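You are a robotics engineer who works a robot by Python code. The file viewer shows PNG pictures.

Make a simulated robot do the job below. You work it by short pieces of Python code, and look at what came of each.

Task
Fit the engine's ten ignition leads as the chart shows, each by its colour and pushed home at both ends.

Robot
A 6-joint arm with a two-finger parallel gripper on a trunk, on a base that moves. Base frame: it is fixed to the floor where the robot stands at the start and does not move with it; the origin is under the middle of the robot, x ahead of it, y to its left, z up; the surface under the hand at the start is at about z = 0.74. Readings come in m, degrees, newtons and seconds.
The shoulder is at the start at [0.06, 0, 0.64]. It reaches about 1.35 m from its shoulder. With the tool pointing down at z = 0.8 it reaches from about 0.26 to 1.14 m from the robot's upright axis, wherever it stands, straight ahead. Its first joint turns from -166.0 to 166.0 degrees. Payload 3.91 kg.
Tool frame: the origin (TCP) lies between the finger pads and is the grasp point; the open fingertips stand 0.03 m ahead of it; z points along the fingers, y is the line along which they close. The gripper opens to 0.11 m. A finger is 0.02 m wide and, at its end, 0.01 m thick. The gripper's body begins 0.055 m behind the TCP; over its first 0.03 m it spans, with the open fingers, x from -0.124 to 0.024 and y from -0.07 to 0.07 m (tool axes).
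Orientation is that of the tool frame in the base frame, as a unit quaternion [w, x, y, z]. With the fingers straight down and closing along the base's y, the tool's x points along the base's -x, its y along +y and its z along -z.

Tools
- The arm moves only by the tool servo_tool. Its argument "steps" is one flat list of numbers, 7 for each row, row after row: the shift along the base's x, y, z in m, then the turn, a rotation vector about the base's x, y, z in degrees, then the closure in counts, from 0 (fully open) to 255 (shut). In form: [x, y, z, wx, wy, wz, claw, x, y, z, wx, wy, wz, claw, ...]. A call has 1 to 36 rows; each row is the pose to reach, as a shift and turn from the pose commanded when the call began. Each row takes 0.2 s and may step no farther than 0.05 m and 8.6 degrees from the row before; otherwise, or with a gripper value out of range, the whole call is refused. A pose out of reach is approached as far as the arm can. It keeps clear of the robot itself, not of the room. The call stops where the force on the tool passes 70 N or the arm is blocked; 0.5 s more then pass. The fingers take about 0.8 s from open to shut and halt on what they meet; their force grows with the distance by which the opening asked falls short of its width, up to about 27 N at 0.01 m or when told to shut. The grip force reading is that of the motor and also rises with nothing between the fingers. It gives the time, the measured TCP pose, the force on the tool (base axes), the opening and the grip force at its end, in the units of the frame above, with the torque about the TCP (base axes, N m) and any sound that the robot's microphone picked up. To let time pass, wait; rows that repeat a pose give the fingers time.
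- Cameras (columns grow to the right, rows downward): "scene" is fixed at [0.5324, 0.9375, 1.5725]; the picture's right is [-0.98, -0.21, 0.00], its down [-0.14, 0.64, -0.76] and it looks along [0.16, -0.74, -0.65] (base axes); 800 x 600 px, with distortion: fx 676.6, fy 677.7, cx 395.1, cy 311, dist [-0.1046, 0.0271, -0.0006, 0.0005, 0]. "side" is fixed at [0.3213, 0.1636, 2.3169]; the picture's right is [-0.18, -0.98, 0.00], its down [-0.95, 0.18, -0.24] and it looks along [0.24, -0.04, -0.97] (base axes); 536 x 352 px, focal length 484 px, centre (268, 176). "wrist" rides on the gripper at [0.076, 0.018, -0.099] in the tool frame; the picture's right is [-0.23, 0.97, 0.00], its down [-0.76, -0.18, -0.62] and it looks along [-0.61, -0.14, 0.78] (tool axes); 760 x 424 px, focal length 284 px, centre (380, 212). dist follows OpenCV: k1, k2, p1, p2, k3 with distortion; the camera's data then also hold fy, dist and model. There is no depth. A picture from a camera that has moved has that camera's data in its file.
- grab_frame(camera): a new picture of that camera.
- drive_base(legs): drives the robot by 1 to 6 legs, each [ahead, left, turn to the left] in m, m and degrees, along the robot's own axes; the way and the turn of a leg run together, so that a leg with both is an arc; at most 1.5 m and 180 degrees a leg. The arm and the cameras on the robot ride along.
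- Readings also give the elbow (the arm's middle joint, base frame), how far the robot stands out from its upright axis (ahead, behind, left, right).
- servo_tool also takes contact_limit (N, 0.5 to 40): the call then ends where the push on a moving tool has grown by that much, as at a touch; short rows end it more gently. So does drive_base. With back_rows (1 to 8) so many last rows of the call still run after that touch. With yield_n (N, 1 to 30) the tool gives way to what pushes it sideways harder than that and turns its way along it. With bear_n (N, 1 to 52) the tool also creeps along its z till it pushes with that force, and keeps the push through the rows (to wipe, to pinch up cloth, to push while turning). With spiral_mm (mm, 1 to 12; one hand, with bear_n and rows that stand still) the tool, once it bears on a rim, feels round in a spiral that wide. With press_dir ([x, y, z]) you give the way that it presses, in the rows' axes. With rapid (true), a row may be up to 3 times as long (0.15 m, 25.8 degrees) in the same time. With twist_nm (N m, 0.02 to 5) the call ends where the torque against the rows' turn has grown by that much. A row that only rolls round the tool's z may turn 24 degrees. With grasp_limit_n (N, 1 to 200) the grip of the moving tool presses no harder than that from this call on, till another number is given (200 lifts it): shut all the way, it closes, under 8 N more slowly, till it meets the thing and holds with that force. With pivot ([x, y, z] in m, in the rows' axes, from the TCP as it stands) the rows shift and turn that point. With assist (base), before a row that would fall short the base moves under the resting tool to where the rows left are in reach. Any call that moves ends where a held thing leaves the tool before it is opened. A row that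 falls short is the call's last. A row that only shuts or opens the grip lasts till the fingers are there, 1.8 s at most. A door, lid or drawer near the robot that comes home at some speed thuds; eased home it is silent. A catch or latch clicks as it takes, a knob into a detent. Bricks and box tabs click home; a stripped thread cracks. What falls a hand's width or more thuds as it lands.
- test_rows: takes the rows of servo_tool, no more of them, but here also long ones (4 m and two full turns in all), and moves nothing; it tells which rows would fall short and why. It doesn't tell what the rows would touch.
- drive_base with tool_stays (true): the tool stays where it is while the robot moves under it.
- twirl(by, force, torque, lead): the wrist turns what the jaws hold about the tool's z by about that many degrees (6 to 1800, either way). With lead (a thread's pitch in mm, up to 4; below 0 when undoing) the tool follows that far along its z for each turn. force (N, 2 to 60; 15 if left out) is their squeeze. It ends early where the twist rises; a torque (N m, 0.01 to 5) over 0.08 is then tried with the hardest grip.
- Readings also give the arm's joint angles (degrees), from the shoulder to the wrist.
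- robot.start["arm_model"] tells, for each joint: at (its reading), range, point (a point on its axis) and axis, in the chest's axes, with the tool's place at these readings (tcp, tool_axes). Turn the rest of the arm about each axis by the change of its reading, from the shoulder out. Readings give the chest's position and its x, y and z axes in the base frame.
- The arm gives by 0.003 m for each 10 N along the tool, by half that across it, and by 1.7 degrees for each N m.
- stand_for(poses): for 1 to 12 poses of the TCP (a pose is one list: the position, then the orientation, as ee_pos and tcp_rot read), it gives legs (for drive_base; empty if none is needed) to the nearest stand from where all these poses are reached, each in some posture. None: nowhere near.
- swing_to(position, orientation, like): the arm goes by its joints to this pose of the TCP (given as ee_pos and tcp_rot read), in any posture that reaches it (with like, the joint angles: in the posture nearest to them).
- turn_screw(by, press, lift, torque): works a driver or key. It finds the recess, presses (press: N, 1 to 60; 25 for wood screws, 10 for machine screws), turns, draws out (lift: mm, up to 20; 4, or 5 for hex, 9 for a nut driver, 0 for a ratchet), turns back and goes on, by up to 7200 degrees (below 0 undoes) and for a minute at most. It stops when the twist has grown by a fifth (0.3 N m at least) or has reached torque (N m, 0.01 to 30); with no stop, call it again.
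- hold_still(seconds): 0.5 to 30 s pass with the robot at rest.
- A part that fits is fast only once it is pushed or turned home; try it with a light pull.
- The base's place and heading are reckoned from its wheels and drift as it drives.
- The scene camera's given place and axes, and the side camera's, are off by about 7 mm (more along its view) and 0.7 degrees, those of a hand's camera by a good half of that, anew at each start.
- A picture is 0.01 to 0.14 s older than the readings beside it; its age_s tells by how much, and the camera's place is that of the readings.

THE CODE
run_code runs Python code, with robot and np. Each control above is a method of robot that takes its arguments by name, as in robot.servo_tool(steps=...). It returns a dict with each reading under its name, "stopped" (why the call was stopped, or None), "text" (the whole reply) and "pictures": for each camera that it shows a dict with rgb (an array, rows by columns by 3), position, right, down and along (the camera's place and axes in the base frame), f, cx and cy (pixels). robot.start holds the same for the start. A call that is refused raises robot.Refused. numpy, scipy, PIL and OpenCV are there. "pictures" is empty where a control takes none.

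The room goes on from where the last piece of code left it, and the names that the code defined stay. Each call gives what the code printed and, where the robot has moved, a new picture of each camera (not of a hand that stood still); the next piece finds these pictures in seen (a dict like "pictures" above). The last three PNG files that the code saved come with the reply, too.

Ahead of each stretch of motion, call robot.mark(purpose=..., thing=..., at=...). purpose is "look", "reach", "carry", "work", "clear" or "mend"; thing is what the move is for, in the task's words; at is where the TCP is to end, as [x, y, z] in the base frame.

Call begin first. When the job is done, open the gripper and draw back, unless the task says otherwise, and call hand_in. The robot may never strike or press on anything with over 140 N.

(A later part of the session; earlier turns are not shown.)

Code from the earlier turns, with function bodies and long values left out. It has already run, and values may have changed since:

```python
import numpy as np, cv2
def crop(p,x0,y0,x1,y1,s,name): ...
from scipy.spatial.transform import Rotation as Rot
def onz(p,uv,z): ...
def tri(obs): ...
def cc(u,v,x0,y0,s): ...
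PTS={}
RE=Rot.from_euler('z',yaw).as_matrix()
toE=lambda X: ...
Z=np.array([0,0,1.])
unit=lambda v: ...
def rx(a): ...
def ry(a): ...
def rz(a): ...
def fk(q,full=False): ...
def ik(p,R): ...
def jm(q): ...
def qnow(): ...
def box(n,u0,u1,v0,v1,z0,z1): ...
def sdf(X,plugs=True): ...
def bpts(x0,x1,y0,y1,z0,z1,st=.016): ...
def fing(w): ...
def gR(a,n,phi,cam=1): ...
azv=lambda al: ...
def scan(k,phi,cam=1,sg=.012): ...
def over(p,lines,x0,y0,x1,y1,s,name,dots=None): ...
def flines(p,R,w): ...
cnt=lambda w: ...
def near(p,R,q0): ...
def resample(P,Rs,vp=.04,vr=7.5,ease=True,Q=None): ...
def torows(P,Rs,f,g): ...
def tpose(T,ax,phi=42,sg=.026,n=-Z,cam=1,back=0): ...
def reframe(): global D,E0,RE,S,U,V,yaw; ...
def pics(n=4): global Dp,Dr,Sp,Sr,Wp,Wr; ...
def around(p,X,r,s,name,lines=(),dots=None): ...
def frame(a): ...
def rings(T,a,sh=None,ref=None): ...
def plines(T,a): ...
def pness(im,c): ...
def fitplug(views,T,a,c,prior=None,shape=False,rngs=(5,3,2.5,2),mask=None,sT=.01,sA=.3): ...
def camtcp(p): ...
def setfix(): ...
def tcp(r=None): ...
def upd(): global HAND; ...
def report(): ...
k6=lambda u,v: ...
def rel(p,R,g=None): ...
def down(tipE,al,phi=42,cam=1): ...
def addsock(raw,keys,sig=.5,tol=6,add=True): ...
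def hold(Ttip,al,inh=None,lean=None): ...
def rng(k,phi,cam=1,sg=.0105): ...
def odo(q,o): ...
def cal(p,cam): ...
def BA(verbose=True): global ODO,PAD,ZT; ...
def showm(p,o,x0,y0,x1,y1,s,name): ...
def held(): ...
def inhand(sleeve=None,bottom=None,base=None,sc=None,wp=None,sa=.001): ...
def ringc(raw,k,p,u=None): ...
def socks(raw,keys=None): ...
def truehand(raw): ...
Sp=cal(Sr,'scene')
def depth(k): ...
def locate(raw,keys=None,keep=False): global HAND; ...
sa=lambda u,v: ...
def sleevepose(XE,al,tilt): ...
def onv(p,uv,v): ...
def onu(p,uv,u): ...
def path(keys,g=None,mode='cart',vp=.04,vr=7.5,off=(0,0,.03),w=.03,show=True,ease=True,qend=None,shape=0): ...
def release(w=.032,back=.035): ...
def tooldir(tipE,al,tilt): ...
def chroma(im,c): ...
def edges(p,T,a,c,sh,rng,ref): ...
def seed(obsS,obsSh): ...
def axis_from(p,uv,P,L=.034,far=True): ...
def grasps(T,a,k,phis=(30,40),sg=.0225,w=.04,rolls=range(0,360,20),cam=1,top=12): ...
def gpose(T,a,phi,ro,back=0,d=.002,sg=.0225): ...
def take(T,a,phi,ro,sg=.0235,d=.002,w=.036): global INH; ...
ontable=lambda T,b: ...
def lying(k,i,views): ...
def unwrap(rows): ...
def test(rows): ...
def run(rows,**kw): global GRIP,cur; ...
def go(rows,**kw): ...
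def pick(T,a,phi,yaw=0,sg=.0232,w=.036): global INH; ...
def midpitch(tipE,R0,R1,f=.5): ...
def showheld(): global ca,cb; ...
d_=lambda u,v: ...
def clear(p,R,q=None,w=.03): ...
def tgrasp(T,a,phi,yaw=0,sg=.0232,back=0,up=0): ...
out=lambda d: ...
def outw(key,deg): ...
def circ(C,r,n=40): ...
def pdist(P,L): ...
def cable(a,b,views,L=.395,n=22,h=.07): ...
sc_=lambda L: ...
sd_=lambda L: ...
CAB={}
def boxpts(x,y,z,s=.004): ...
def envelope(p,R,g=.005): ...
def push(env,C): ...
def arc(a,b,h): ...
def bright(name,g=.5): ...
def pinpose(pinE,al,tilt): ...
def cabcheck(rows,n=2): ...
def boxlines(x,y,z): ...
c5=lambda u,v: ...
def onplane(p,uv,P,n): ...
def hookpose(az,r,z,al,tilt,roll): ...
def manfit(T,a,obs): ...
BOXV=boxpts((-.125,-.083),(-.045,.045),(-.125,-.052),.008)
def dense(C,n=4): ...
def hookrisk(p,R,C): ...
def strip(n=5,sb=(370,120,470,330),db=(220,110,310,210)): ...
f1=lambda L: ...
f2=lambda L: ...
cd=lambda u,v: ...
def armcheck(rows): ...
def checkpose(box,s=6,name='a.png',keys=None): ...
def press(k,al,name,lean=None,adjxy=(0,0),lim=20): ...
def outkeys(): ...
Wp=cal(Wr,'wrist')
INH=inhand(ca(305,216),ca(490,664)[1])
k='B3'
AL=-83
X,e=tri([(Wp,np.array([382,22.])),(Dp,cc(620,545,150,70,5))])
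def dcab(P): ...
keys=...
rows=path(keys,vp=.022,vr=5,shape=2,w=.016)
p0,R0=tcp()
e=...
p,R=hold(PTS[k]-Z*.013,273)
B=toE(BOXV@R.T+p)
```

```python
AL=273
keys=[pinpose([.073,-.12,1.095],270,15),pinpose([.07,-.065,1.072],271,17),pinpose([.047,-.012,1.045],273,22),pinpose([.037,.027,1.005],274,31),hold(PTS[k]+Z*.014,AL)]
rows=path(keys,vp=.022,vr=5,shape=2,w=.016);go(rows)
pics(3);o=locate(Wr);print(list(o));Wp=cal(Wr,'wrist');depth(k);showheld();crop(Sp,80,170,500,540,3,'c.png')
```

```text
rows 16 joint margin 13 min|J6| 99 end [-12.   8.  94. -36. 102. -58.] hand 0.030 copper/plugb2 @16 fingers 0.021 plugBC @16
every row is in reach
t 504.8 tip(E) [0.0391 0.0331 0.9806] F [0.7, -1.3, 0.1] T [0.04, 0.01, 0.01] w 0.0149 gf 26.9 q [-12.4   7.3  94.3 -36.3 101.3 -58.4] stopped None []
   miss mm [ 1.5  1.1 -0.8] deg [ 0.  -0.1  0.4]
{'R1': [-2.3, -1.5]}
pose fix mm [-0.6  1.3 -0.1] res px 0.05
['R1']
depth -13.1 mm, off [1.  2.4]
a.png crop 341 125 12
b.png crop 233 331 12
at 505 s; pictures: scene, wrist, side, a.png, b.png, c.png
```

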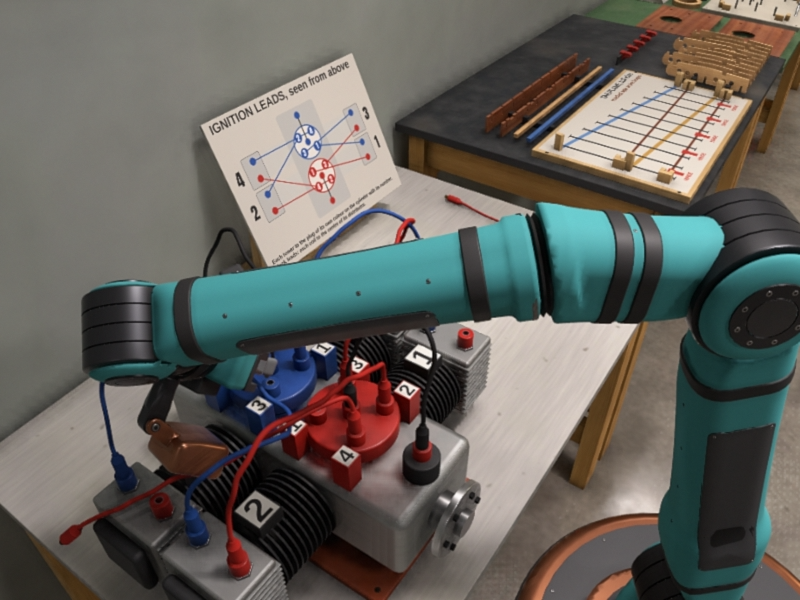

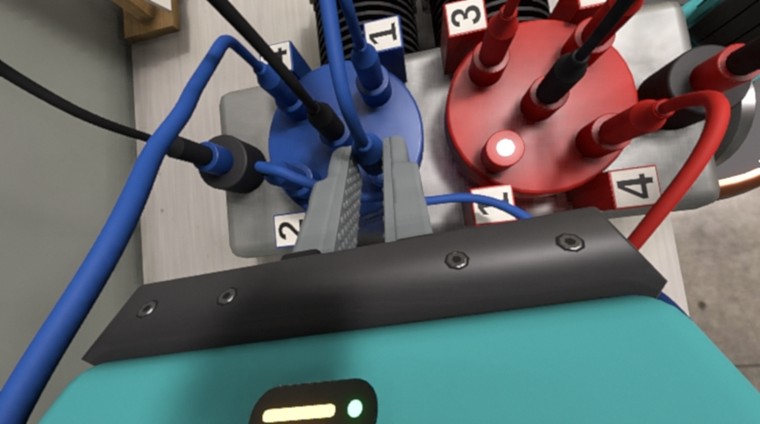

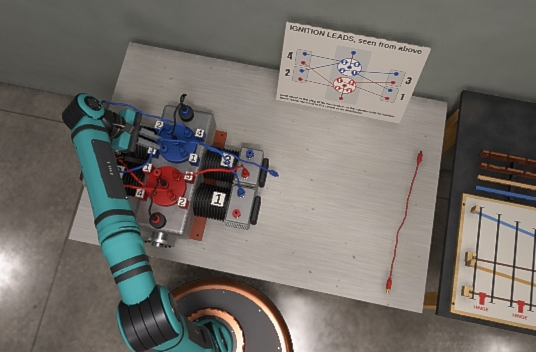

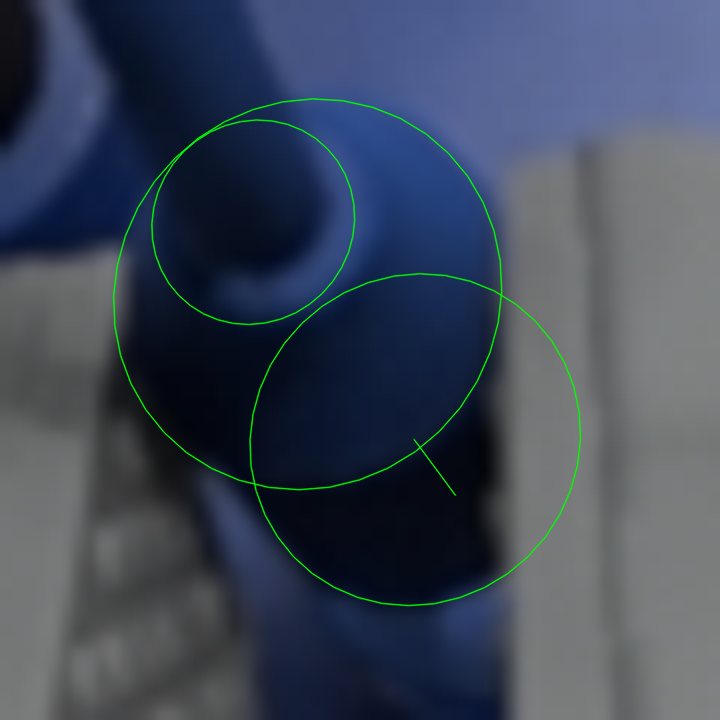

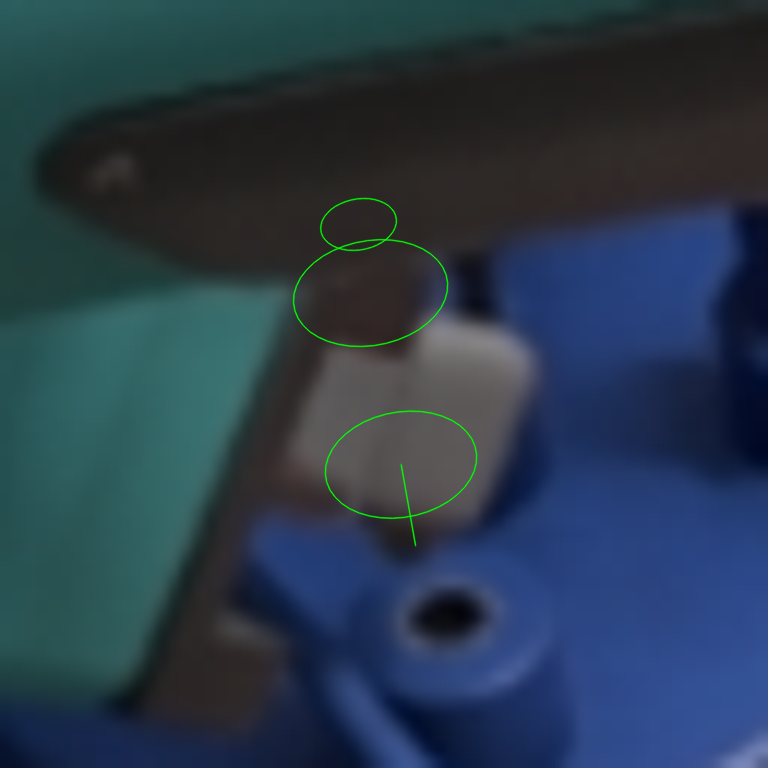

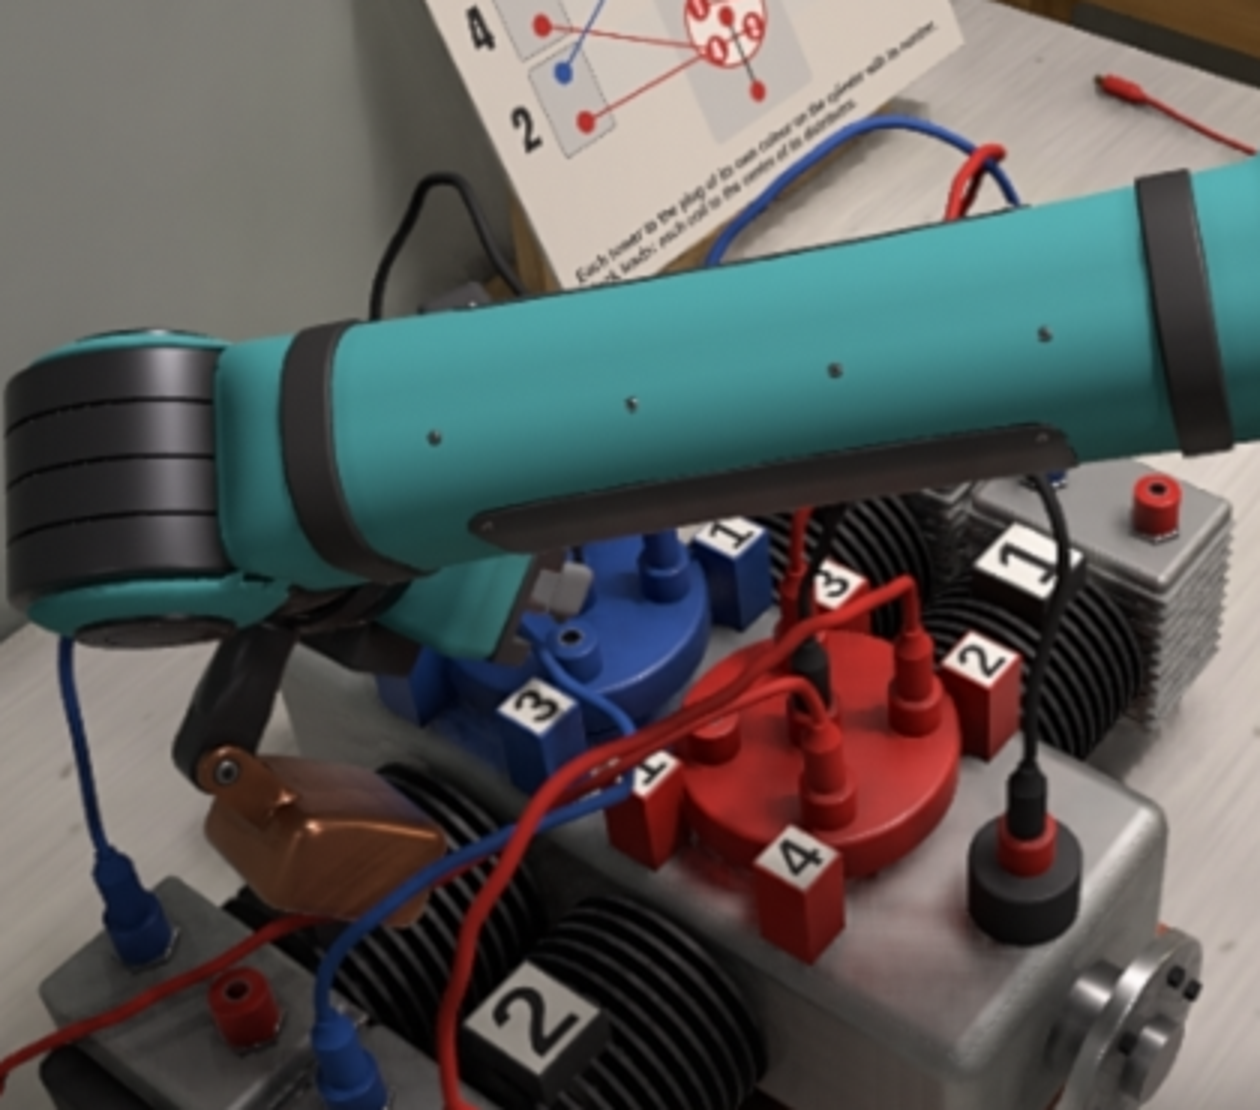

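```python
press(k,AL,"blue lead's plug in tower 3")
pics(3);crop(Sp,40,230,440,590,3,'a.png');crop(Dp,70,70,310,240,5,'b.png')
```

```text
t 507.0 tip(E) [0.0381 0.0304 0.9566] F [1.6, 3.6, 18.4] T [-0.13, 0.13, 0.0] w 0.0148 gf 27.0 q [-12.2   7.7  96.5 -36.2  99.7 -56.7] stopped None ['heard: snap']
   miss mm [-0.3 -1.   7.1] deg [-0.4  0.2 -0.1]
depth 10.8 mm, off [-0.4 -1.3]
t 507.7 tip(E) [0.0374 0.0302 0.9563] F [-1.5, 3.6, -5.0] T [0.32, 0.04, -0.08] w 0.0148 gf 26.8 q [-12.    7.6  96.3 -35.6  99.7 -57. ] stopped None []
   miss mm [-0.7 -0.2 -8.7] deg [ 0.7  0.1 -0.1]
depth 11.1 mm, off [-1.2 -1. ]
HOME
at 508 s; pictures: scene, wrist, side, a.png, b.png
```

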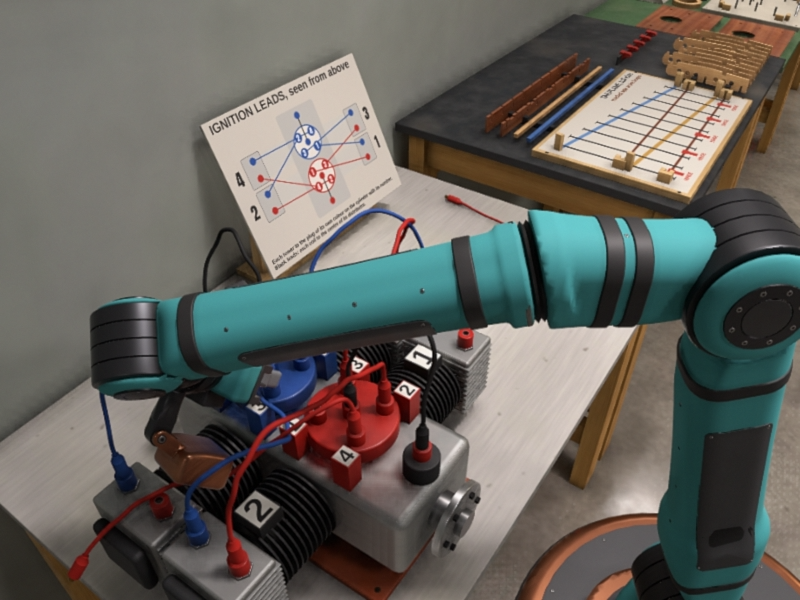

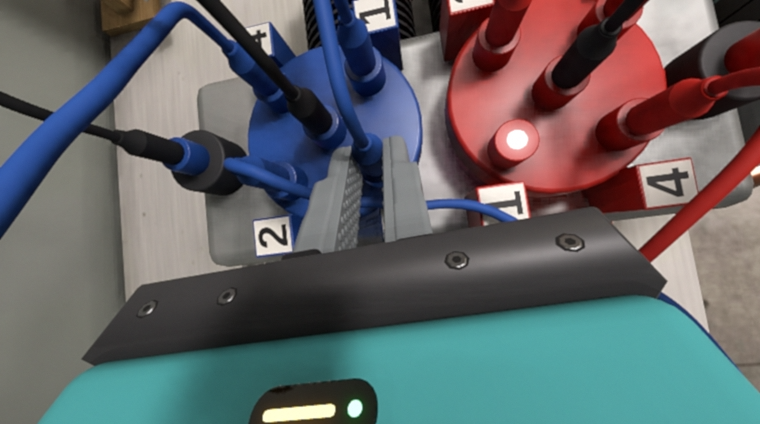

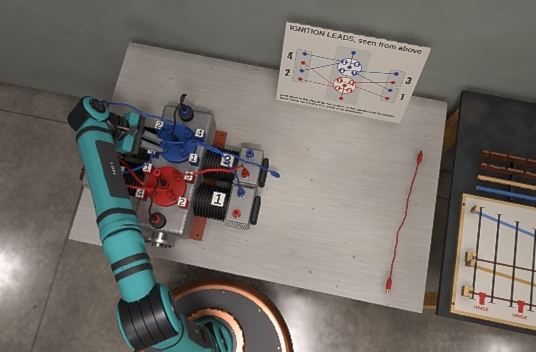

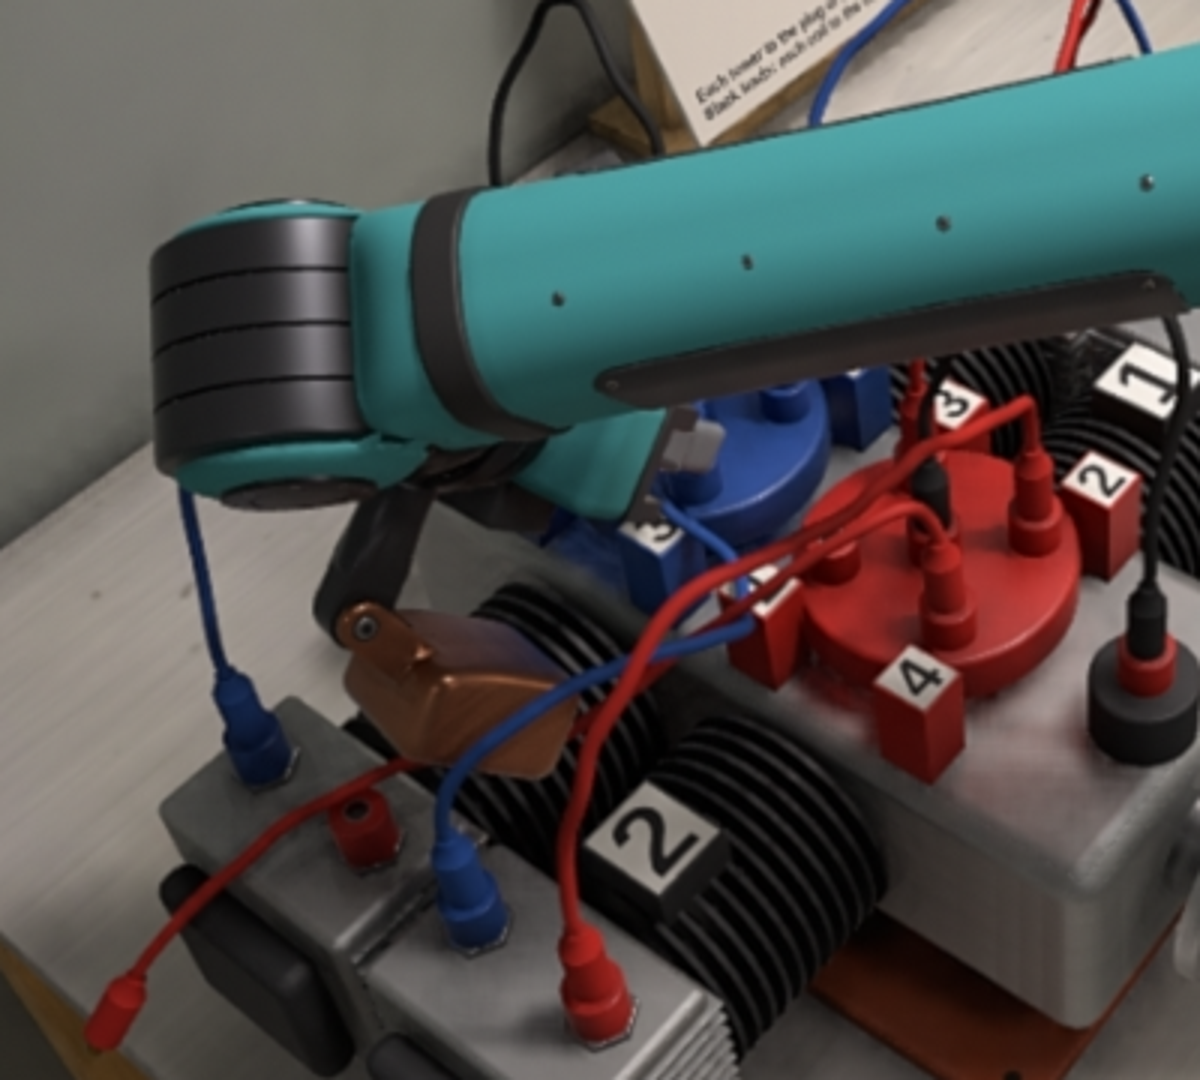

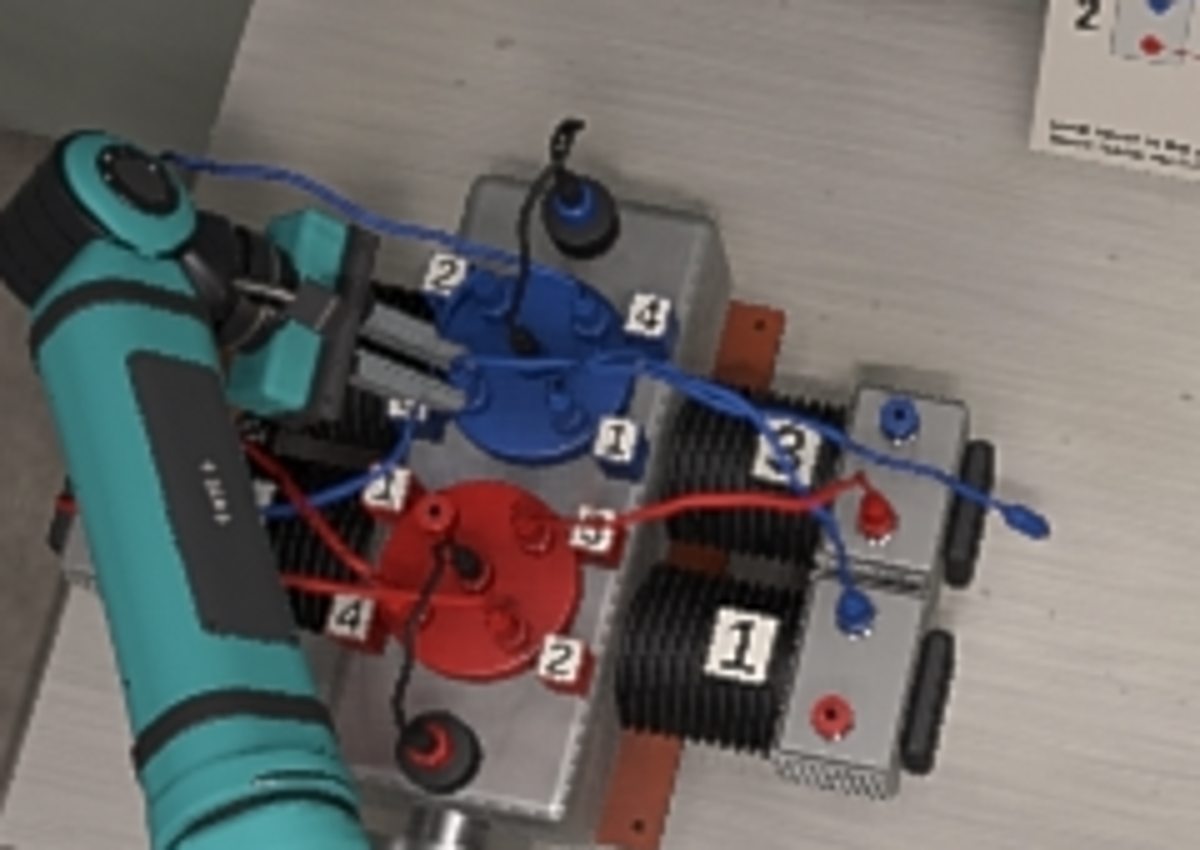

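```python
D1=Dp
for z in (.82,.85,.88): print(toE(onz(Dp,cc(1028,522,70,70,5),z)))
keys=[tooldir([.038,.048,.99],273,35),tooldir([.035,.052,1.06],271,18),tooldir([.03,.03,1.14],258,4),tooldir([.04,-.16,1.15],205,0),tooldir([.045,-.34,1.09],165,0),tooldir([.045,-.385,.945],150,0)]
rows=path(keys,g=cnt(.028),mode='joint',vp=.04);cabcheck(rows,1);armcheck(rows)
p0,R0=tcp()
for i,r in enumerate(rows[:10]):
    pp=p0+r[:3];RR=Rot.from_rotvec(np.radians(r[3:6])).as_matrix()@R0
    print(i+1,{n:round(float(hookrisk(pp,RR,C)),3) for n,C in CAB.items() if hookrisk(pp,RR,C)<.03})
```

```text
[ 0.0586 -0.3086  0.82  ]
[ 0.0507 -0.3096  0.85  ]
[ 0.0429 -0.3106  0.88  ]
rows 24 joint margin 12 min|J6| 80 end [ 41.   1. 100.   0.  80.  11.] hand 0.026 copper/plugb2 @1 fingers 0.007 plugB3 @1
1 [0.038 0.04  0.949] B2:6 B4:7 R4:10
2 [0.037 0.052 0.98 ] B4:3
3 [0.036 0.057 1.01 ] 
4 [0.035 0.06  1.042] 
5 [0.034 0.058 1.078] 
6 [0.033 0.05  1.111] 
7 [0.033 0.036 1.122] 
8 [0.035 0.015 1.125] 
9 [ 0.037 -0.01   1.128] 
10 [ 0.041 -0.038  1.129] 
11 [ 0.045 -0.068  1.13 ] 
12 [ 0.048 -0.098  1.131] 
13 [ 0.051 -0.13   1.132] 
14 [ 0.054 -0.161  1.132] 
15 [ 0.055 -0.195  1.128] 
16 [ 0.057 -0.232  1.121] 
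17 [ 0.058 -0.269  1.11 ] 
18 [ 0.059 -0.305  1.096] 
19 [ 0.059 -0.338  1.076] 
20 [ 0.059 -0.362  1.045] 
21 [ 0.058 -0.377  1.008] 
22 [ 0.058 -0.387  0.97 ] 
23 [ 0.058 -0.391  0.94 ] 
24 [ 0.058 -0.392  0.927] 
24 [ 0.058 -0.392  0.927] 
forearm to cable (np.float64(0.038), 'R2', 1)
1 {'B2': 0.012, 'B4': 0.02, 'R4': 0.001}
2 {'B4': 0.022}
3 {'B4': 0.021}
4 {}
5 {}
6 {}
7 {}
8 {}
9 {}
10 {}
at 508 s; pictures: none, as the robot has not moved
```

```python
release(w=.028)
robot.mark(purpose='reach',thing='the free plug of the blue lead of tower 3',at=[float(x) for x in keys[-1][0]])
rows=path(keys,g=lambda f:cnt(.028+.008*np.clip(f*3-1,0,1)),mode='joint',vp=.04)
go(rows);pics(3)
crop(Sp,40,190,500,590,3,'a.png');crop(Dp,70,70,310,240,5,'b.png');crop(Wp,0,0,760,424,2,'c.png')
```

```text
t 508.5 tip(E) [0.0383 0.0297 0.9584] F [-0.9, 0.7, 0.3] T [0.12, -0.01, 0.05] w 0.0282 gf 0.0 q [-12.    7.6  96.4 -35.9  99.6 -56.9] stopped None []
   miss mm [ 0.6 -0.6  4. ] deg [-0.4 -0.1 -0. ]
rows 24 joint margin 12 min|J6| 80 end [ 41.   1. 100.   0.  80.  11.] hand 0.025 copper/plugb2 @1 fingers 0.006 plugB3 @1
every row is in reach
t 514.4 tip(E) [ 0.0443 -0.3874  0.9434] F [0.1, -0.2, -0.3] T [-0.01, 0.0, 0.01] w 0.0361 gf 0.0 q [41.4  0.3 99.8 -0.3 79.7 11.1] stopped None []
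   miss mm [-1.5 -1.8 -1.6] deg [-0.1  0.2 -0. ]
at 514 s; pictures: scene, wrist, side, a.png, b.png, c.png
```

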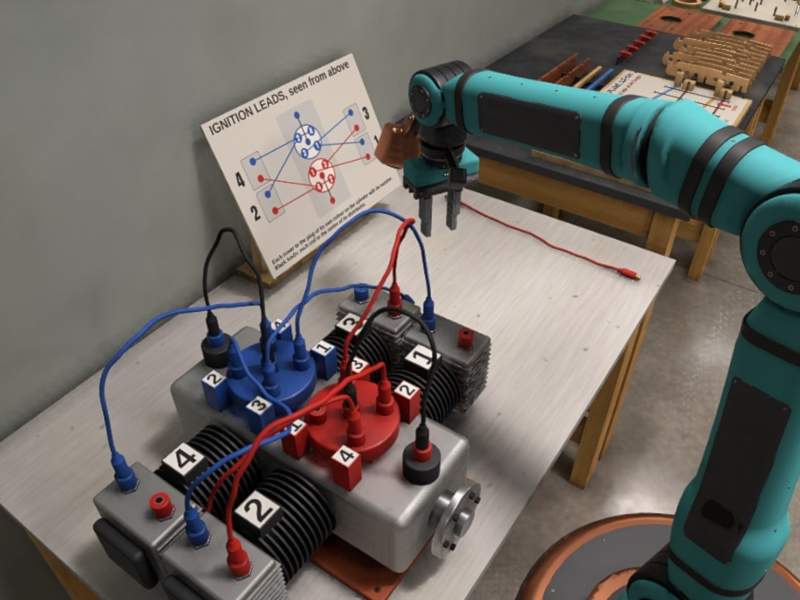

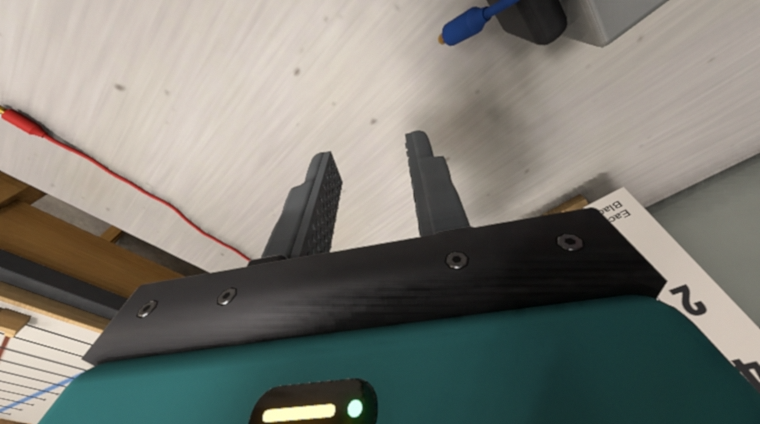

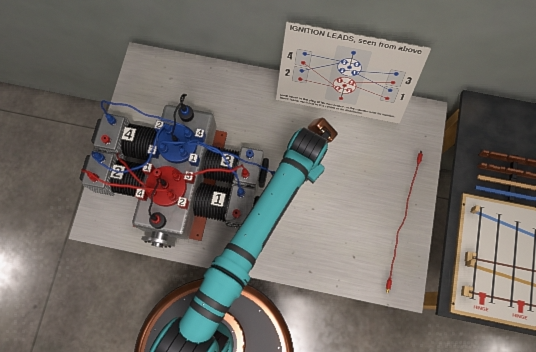

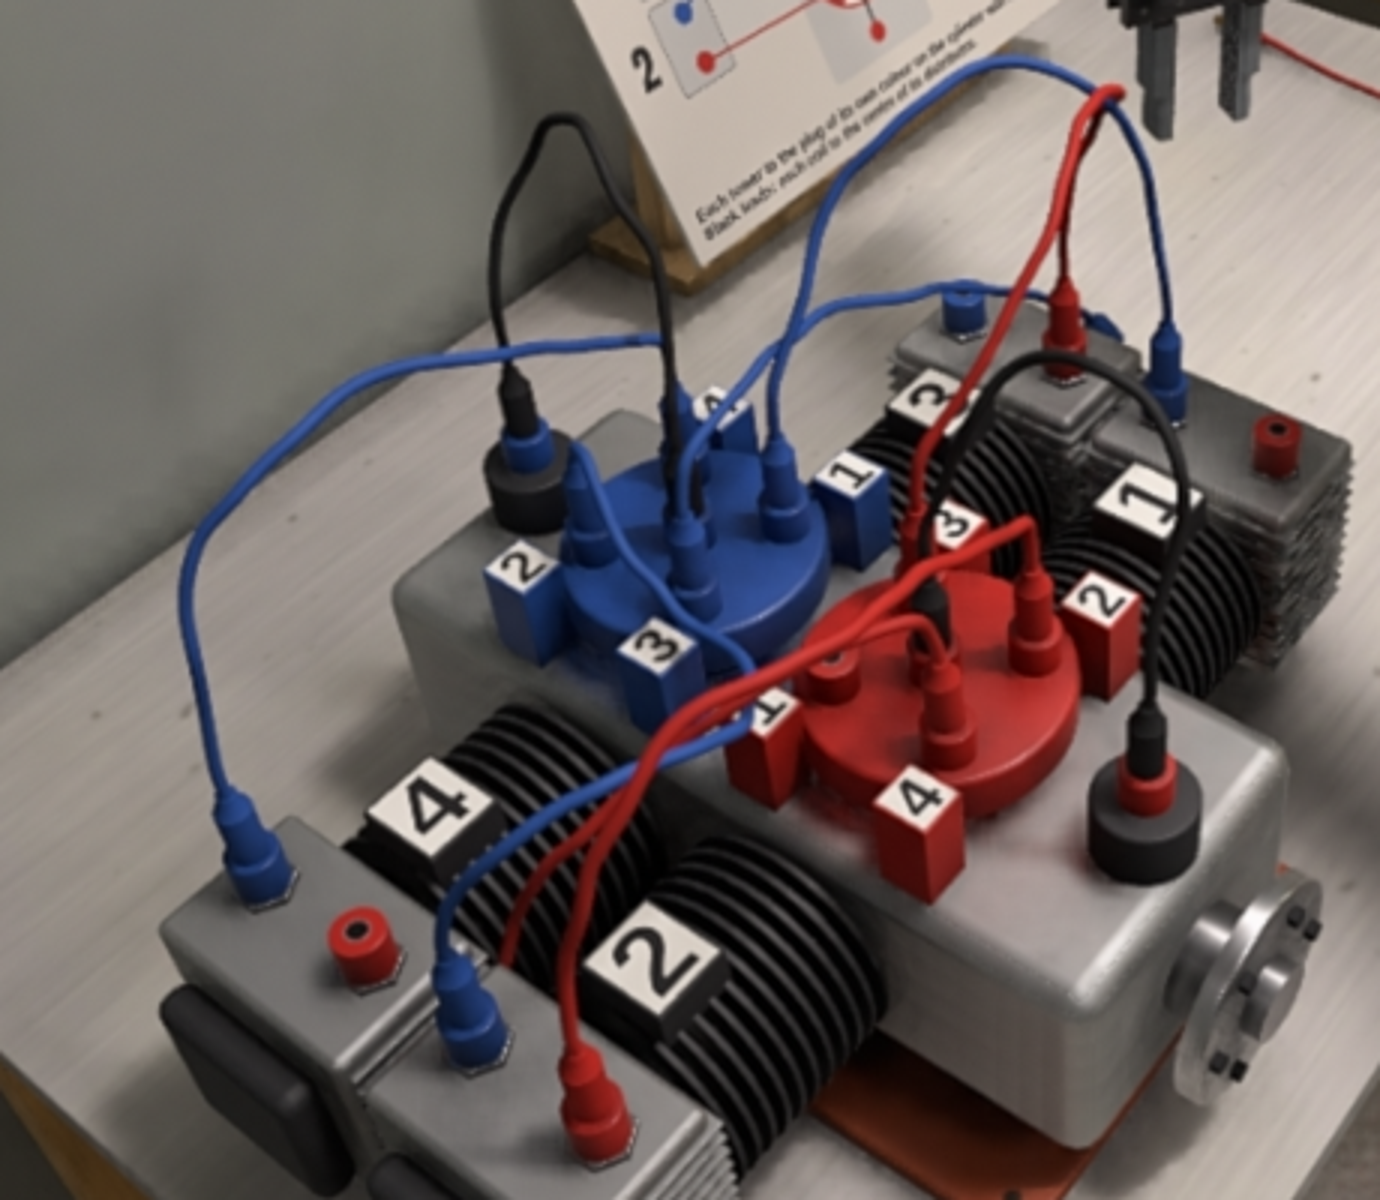

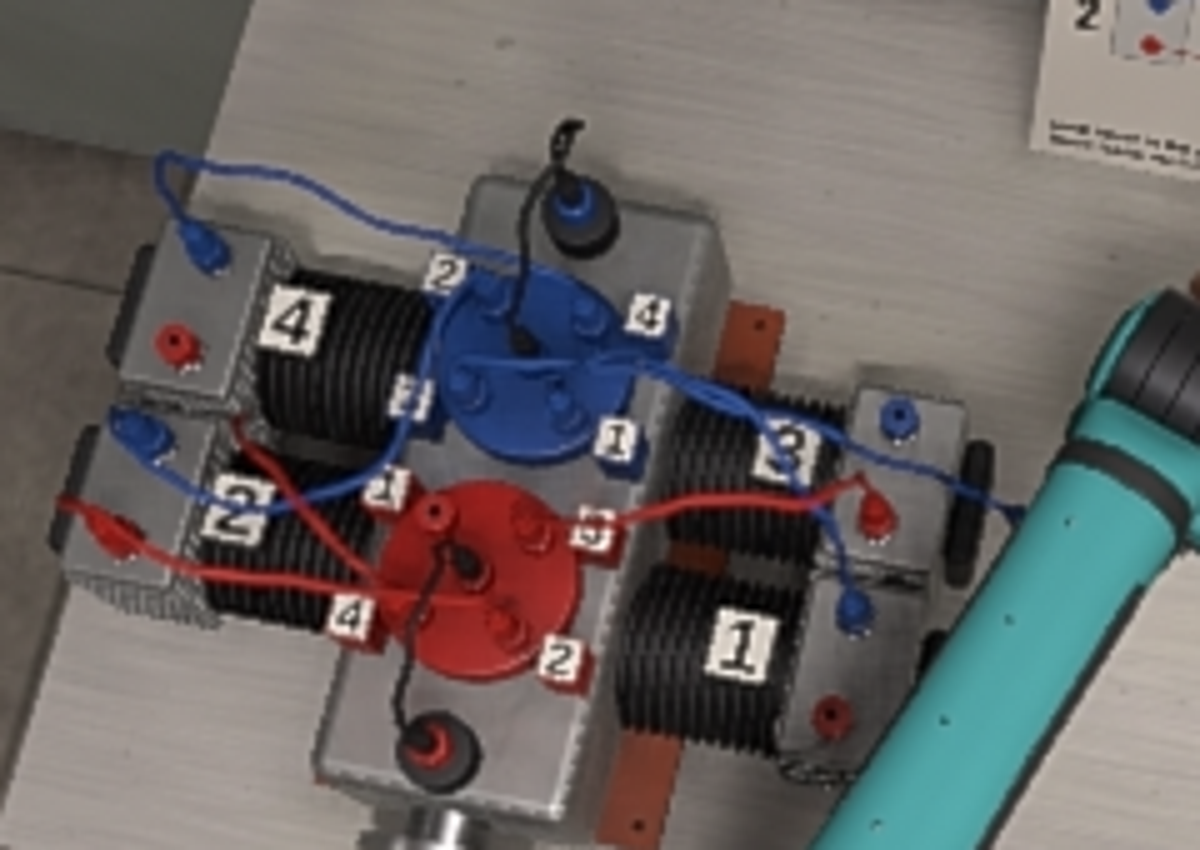

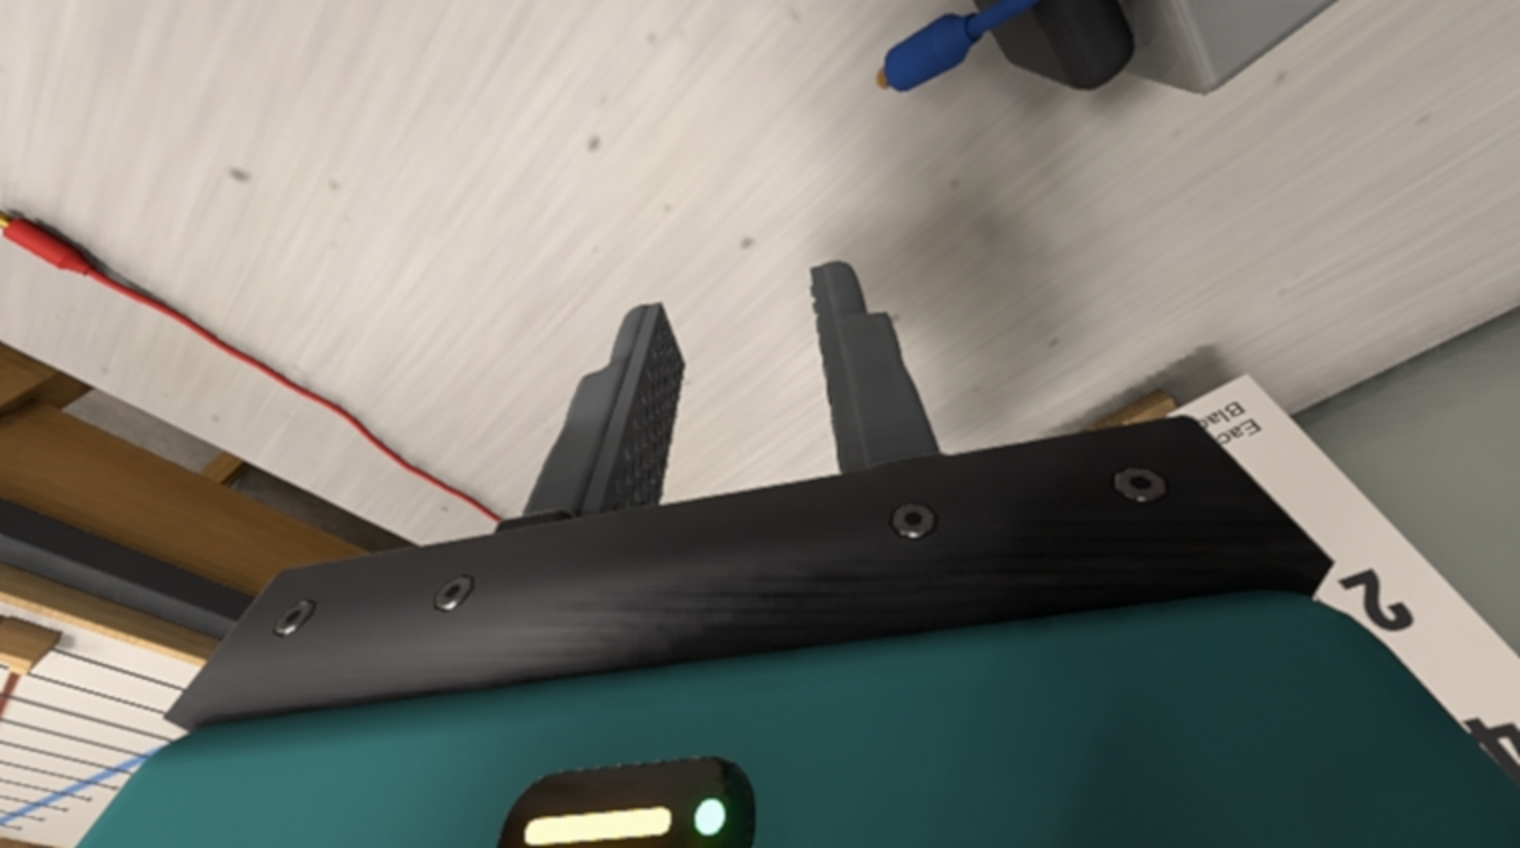

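```python
S3,D3=Sp,Dp
S0,e=tri([(Wp,np.array([975,24])/2-.25),(D1,cc(1005,510,70,70,5)),(Sp,cc(1085,315,40,190,3))]);print(toE(S0),e)
a1=axis_from(Wp,np.array([884,77])/2-.25,S0,L=.045);print(a1@RE)
Tt,at=fitplug([Wp],S0+a1*.046,a1,'b')
Tt2,at2=fitplug([Wp,D1],Tt,at,'b')
around(Wp,Tt-at*.025,36,12,'a.png',lines=plines(Tt,at));around(D1,Tt-at*.025,20,20,'b.png',lines=plines(Tt,at));around(Sp,Tt-at*.025,24,16,'c.png',lines=plines(Tt,at))
```

```text
[ 0.0533 -0.2951  0.8615] [array([4.7, 1. ]), array([ 0.3, -0.2]), array([1.9, 0.9])]
[-0.0574 -0.6418 -0.7647]
fit n [53] rms px 0.14 tip [ 0.0524 -0.3256  0.8183] axis [-0.0146 -0.6315 -0.7752] 
fit n [53, 13] rms px 0.21 tip [ 0.0524 -0.3256  0.8183] axis [-0.0137 -0.6291 -0.7772] 
a.png crop 426 0 12
b.png crop 255 154 20
c.png crop 384 278 16
at 514 s; pictures: a.png, b.png, c.png
```

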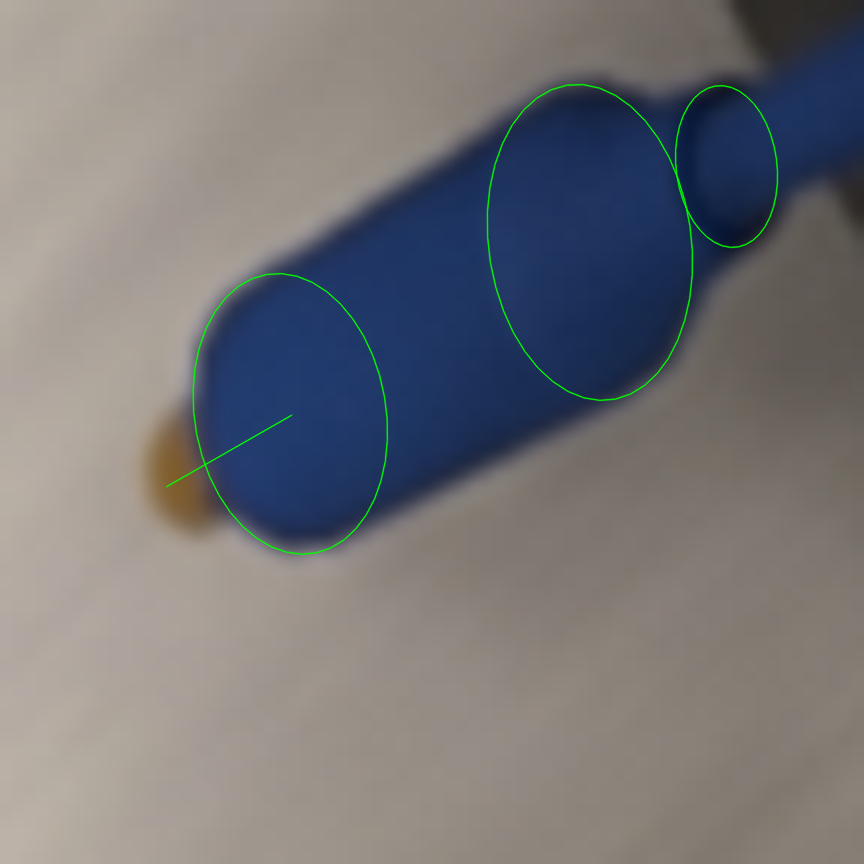

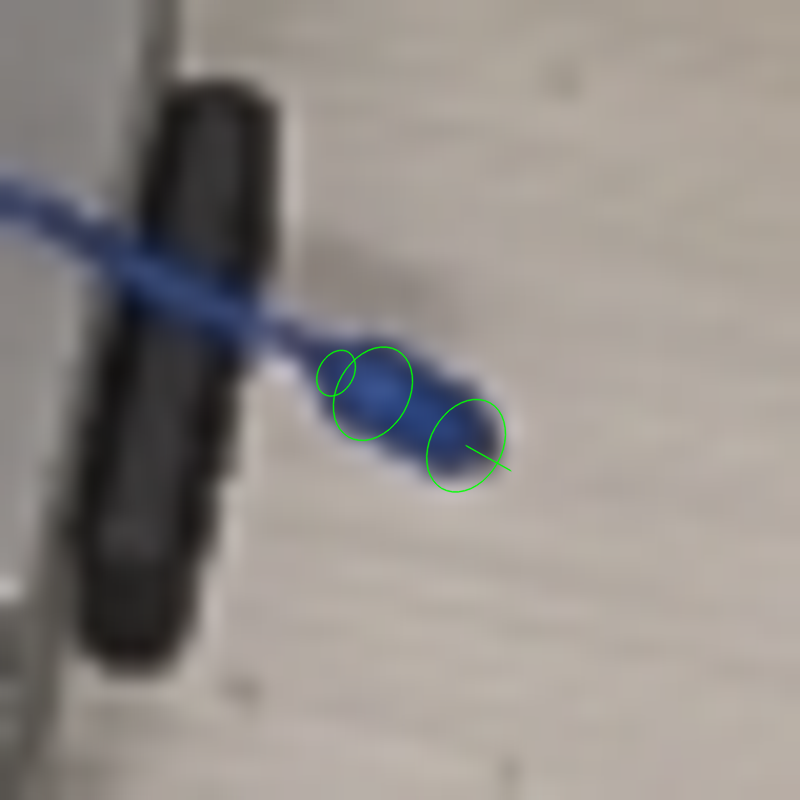

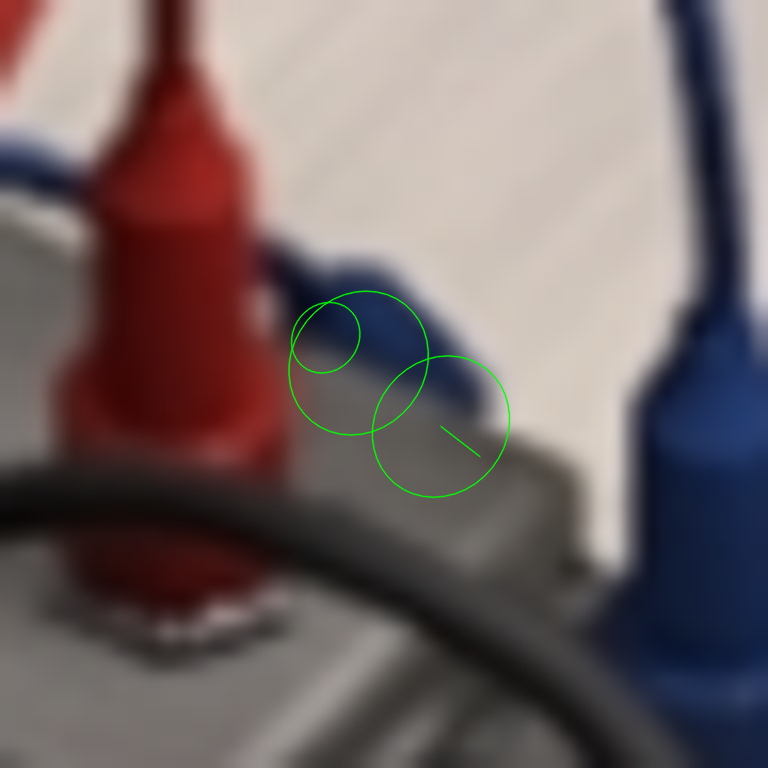

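```python
Tt=Tt+Z*.0015
pre=gpose(Tt,at,41,90,.04);gp=gpose(Tt,at,41,90,0,.0012)
for kk in (pre,gp): print(toE(kk[0]+kk[1][:,2]*.03),clear(*kk,near(*kk,qnow()),.036),np.round(near(*kk,qnow())),{n:round(push(envelope(*kk),C)*1000) for n,C in CAB.items() if push(envelope(*kk),C)>0})
rows=path([pre],g=cnt(.036),mode='joint',w=.036);cabcheck(rows,1)
assert clear(*gp,near(*gp,qnow()),.036)[0]>.008
robot.mark(purpose='reach',thing='the free plug of the blue lead of tower 3',at=[float(x) for x in gp[0]])
W1=Wp
go(rows);pics(3)
T_,a_=fitplug([Wp],Tt,at,'b');fitplug([Wp,W1],Tt,at,'b')
around(Wp,T_-a_*.025,36,12,'a.png',lines=plines(T_,a_));bright('a.png',.7)
```

```text
[ 0.0534 -0.3112  0.876 ] (np.float64(0.0583), 'cam/plugr3', np.float64(0.0235), 'cover3') [ 35.   1. 106.   2.  74.  77.] {}
[ 0.0527 -0.3105  0.8365] (np.float64(0.0314), 'cam/plugr3', np.float64(0.0215), 'cover3') [ 35.   2. 110.   2.  70.  77.] {}
rows 10 joint margin 36 min|J6| 74 end [ 35.   1. 106.   2.  74.  77.] hand 0.058 cam/plugr3 @10 fingers 0.024 cover3 @10
1 [ 0.057 -0.391  0.921] 
2 [ 0.057 -0.383  0.913] 
3 [ 0.057 -0.376  0.905] 
4 [ 0.056 -0.368  0.897] 
5 [ 0.056 -0.36   0.889] 
6 [ 0.055 -0.352  0.882] 
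7 [ 0.055 -0.343  0.874] 
8 [ 0.054 -0.335  0.866] 
9 [ 0.053 -0.328  0.86 ] 
10 [ 0.053 -0.325  0.857] 
10 [ 0.053 -0.325  0.857] 
every row is in reach
t 516.9 tip(E) [ 0.0527 -0.3094  0.8774] F [-0.7, 0.9, -0.5] T [-0.02, 0.01, -0.03] w 0.0361 gf 0.1 q [ 34.9   0.8 106.3   1.7  74.3  77.1] stopped None []
   miss mm [0.  1.9 1.4] deg [ 0.2  0.1 -0.1]
fit n [63] rms px 0.19 tip [ 0.0514 -0.3261  0.8146] axis [ 0.0212 -0.6083 -0.7934] 
fit n [64, 54] rms px 0.69 tip [ 0.0521 -0.3239  0.8193] axis [ 0.0014 -0.5753 -0.818 ] 
a.png crop 337 96 12
at 517 s; pictures: scene, wrist, side, a.png
```

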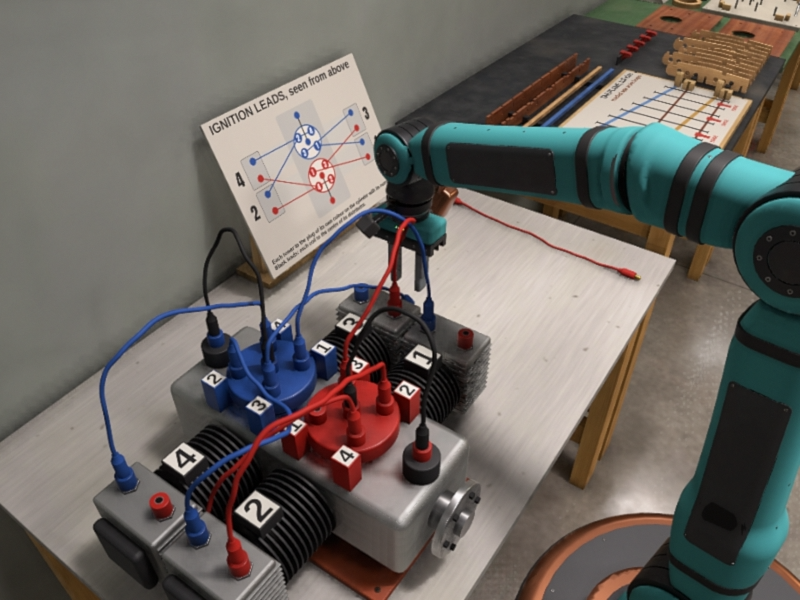

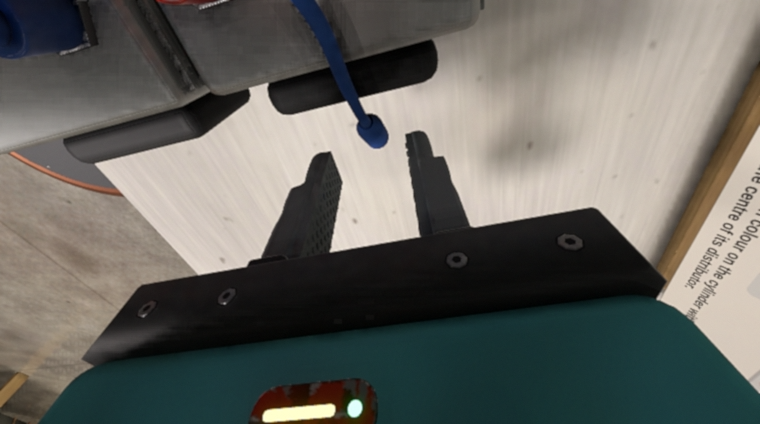

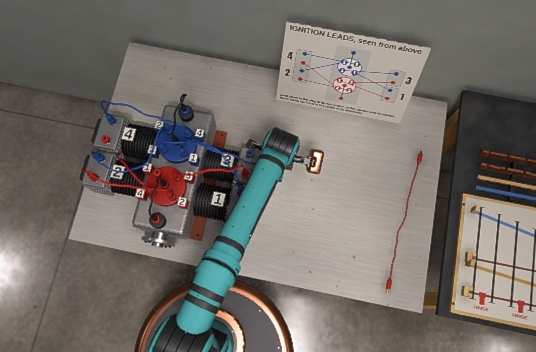

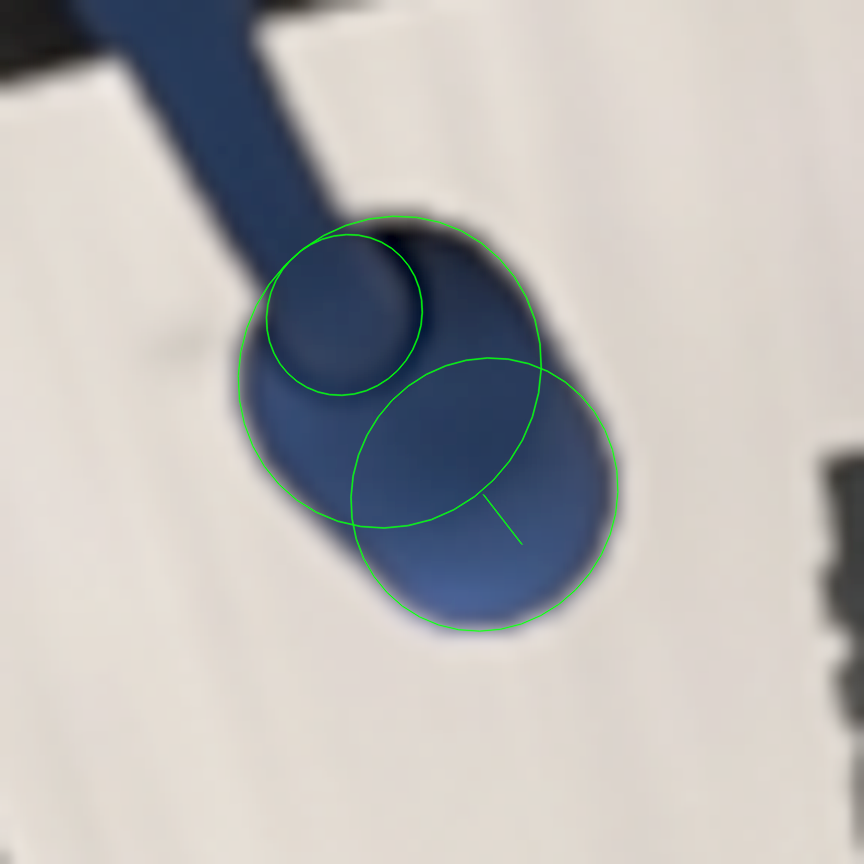

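```python
C_=T_-a_*.027;rv=unit(Wp['position']-C_);Tt=T_+rv*.0042;at=a_;print(toE(Tt))
ca=take(Tt,at,41,90,sg=.0225,d=.0012);bright('a.png',.6)
```

```text
[ 0.0519 -0.3247  0.8185]
rows 4 joint margin 36 min|J6| 68 end [ 36.   1. 111.   4.  68.  75.] hand 0.027 cam/plugr3 @4 fingers 0.021 cover3 @1
t 518.5 tip(E) [ 0.0524 -0.3095  0.8344] F [-0.3, 0.5, 0.1] T [-0.02, 0.03, 0.01] w 0.0145 gf 27.1 q [ 35.6   0.8 110.9   3.7  67.2  75.3] stopped None []
   miss mm [ 1.   0.3 -1.2] deg [-0.4 -0.1  0.1]
a.png crop 341 131 14
at 519 s; pictures: scene, wrist, side, a.png
```

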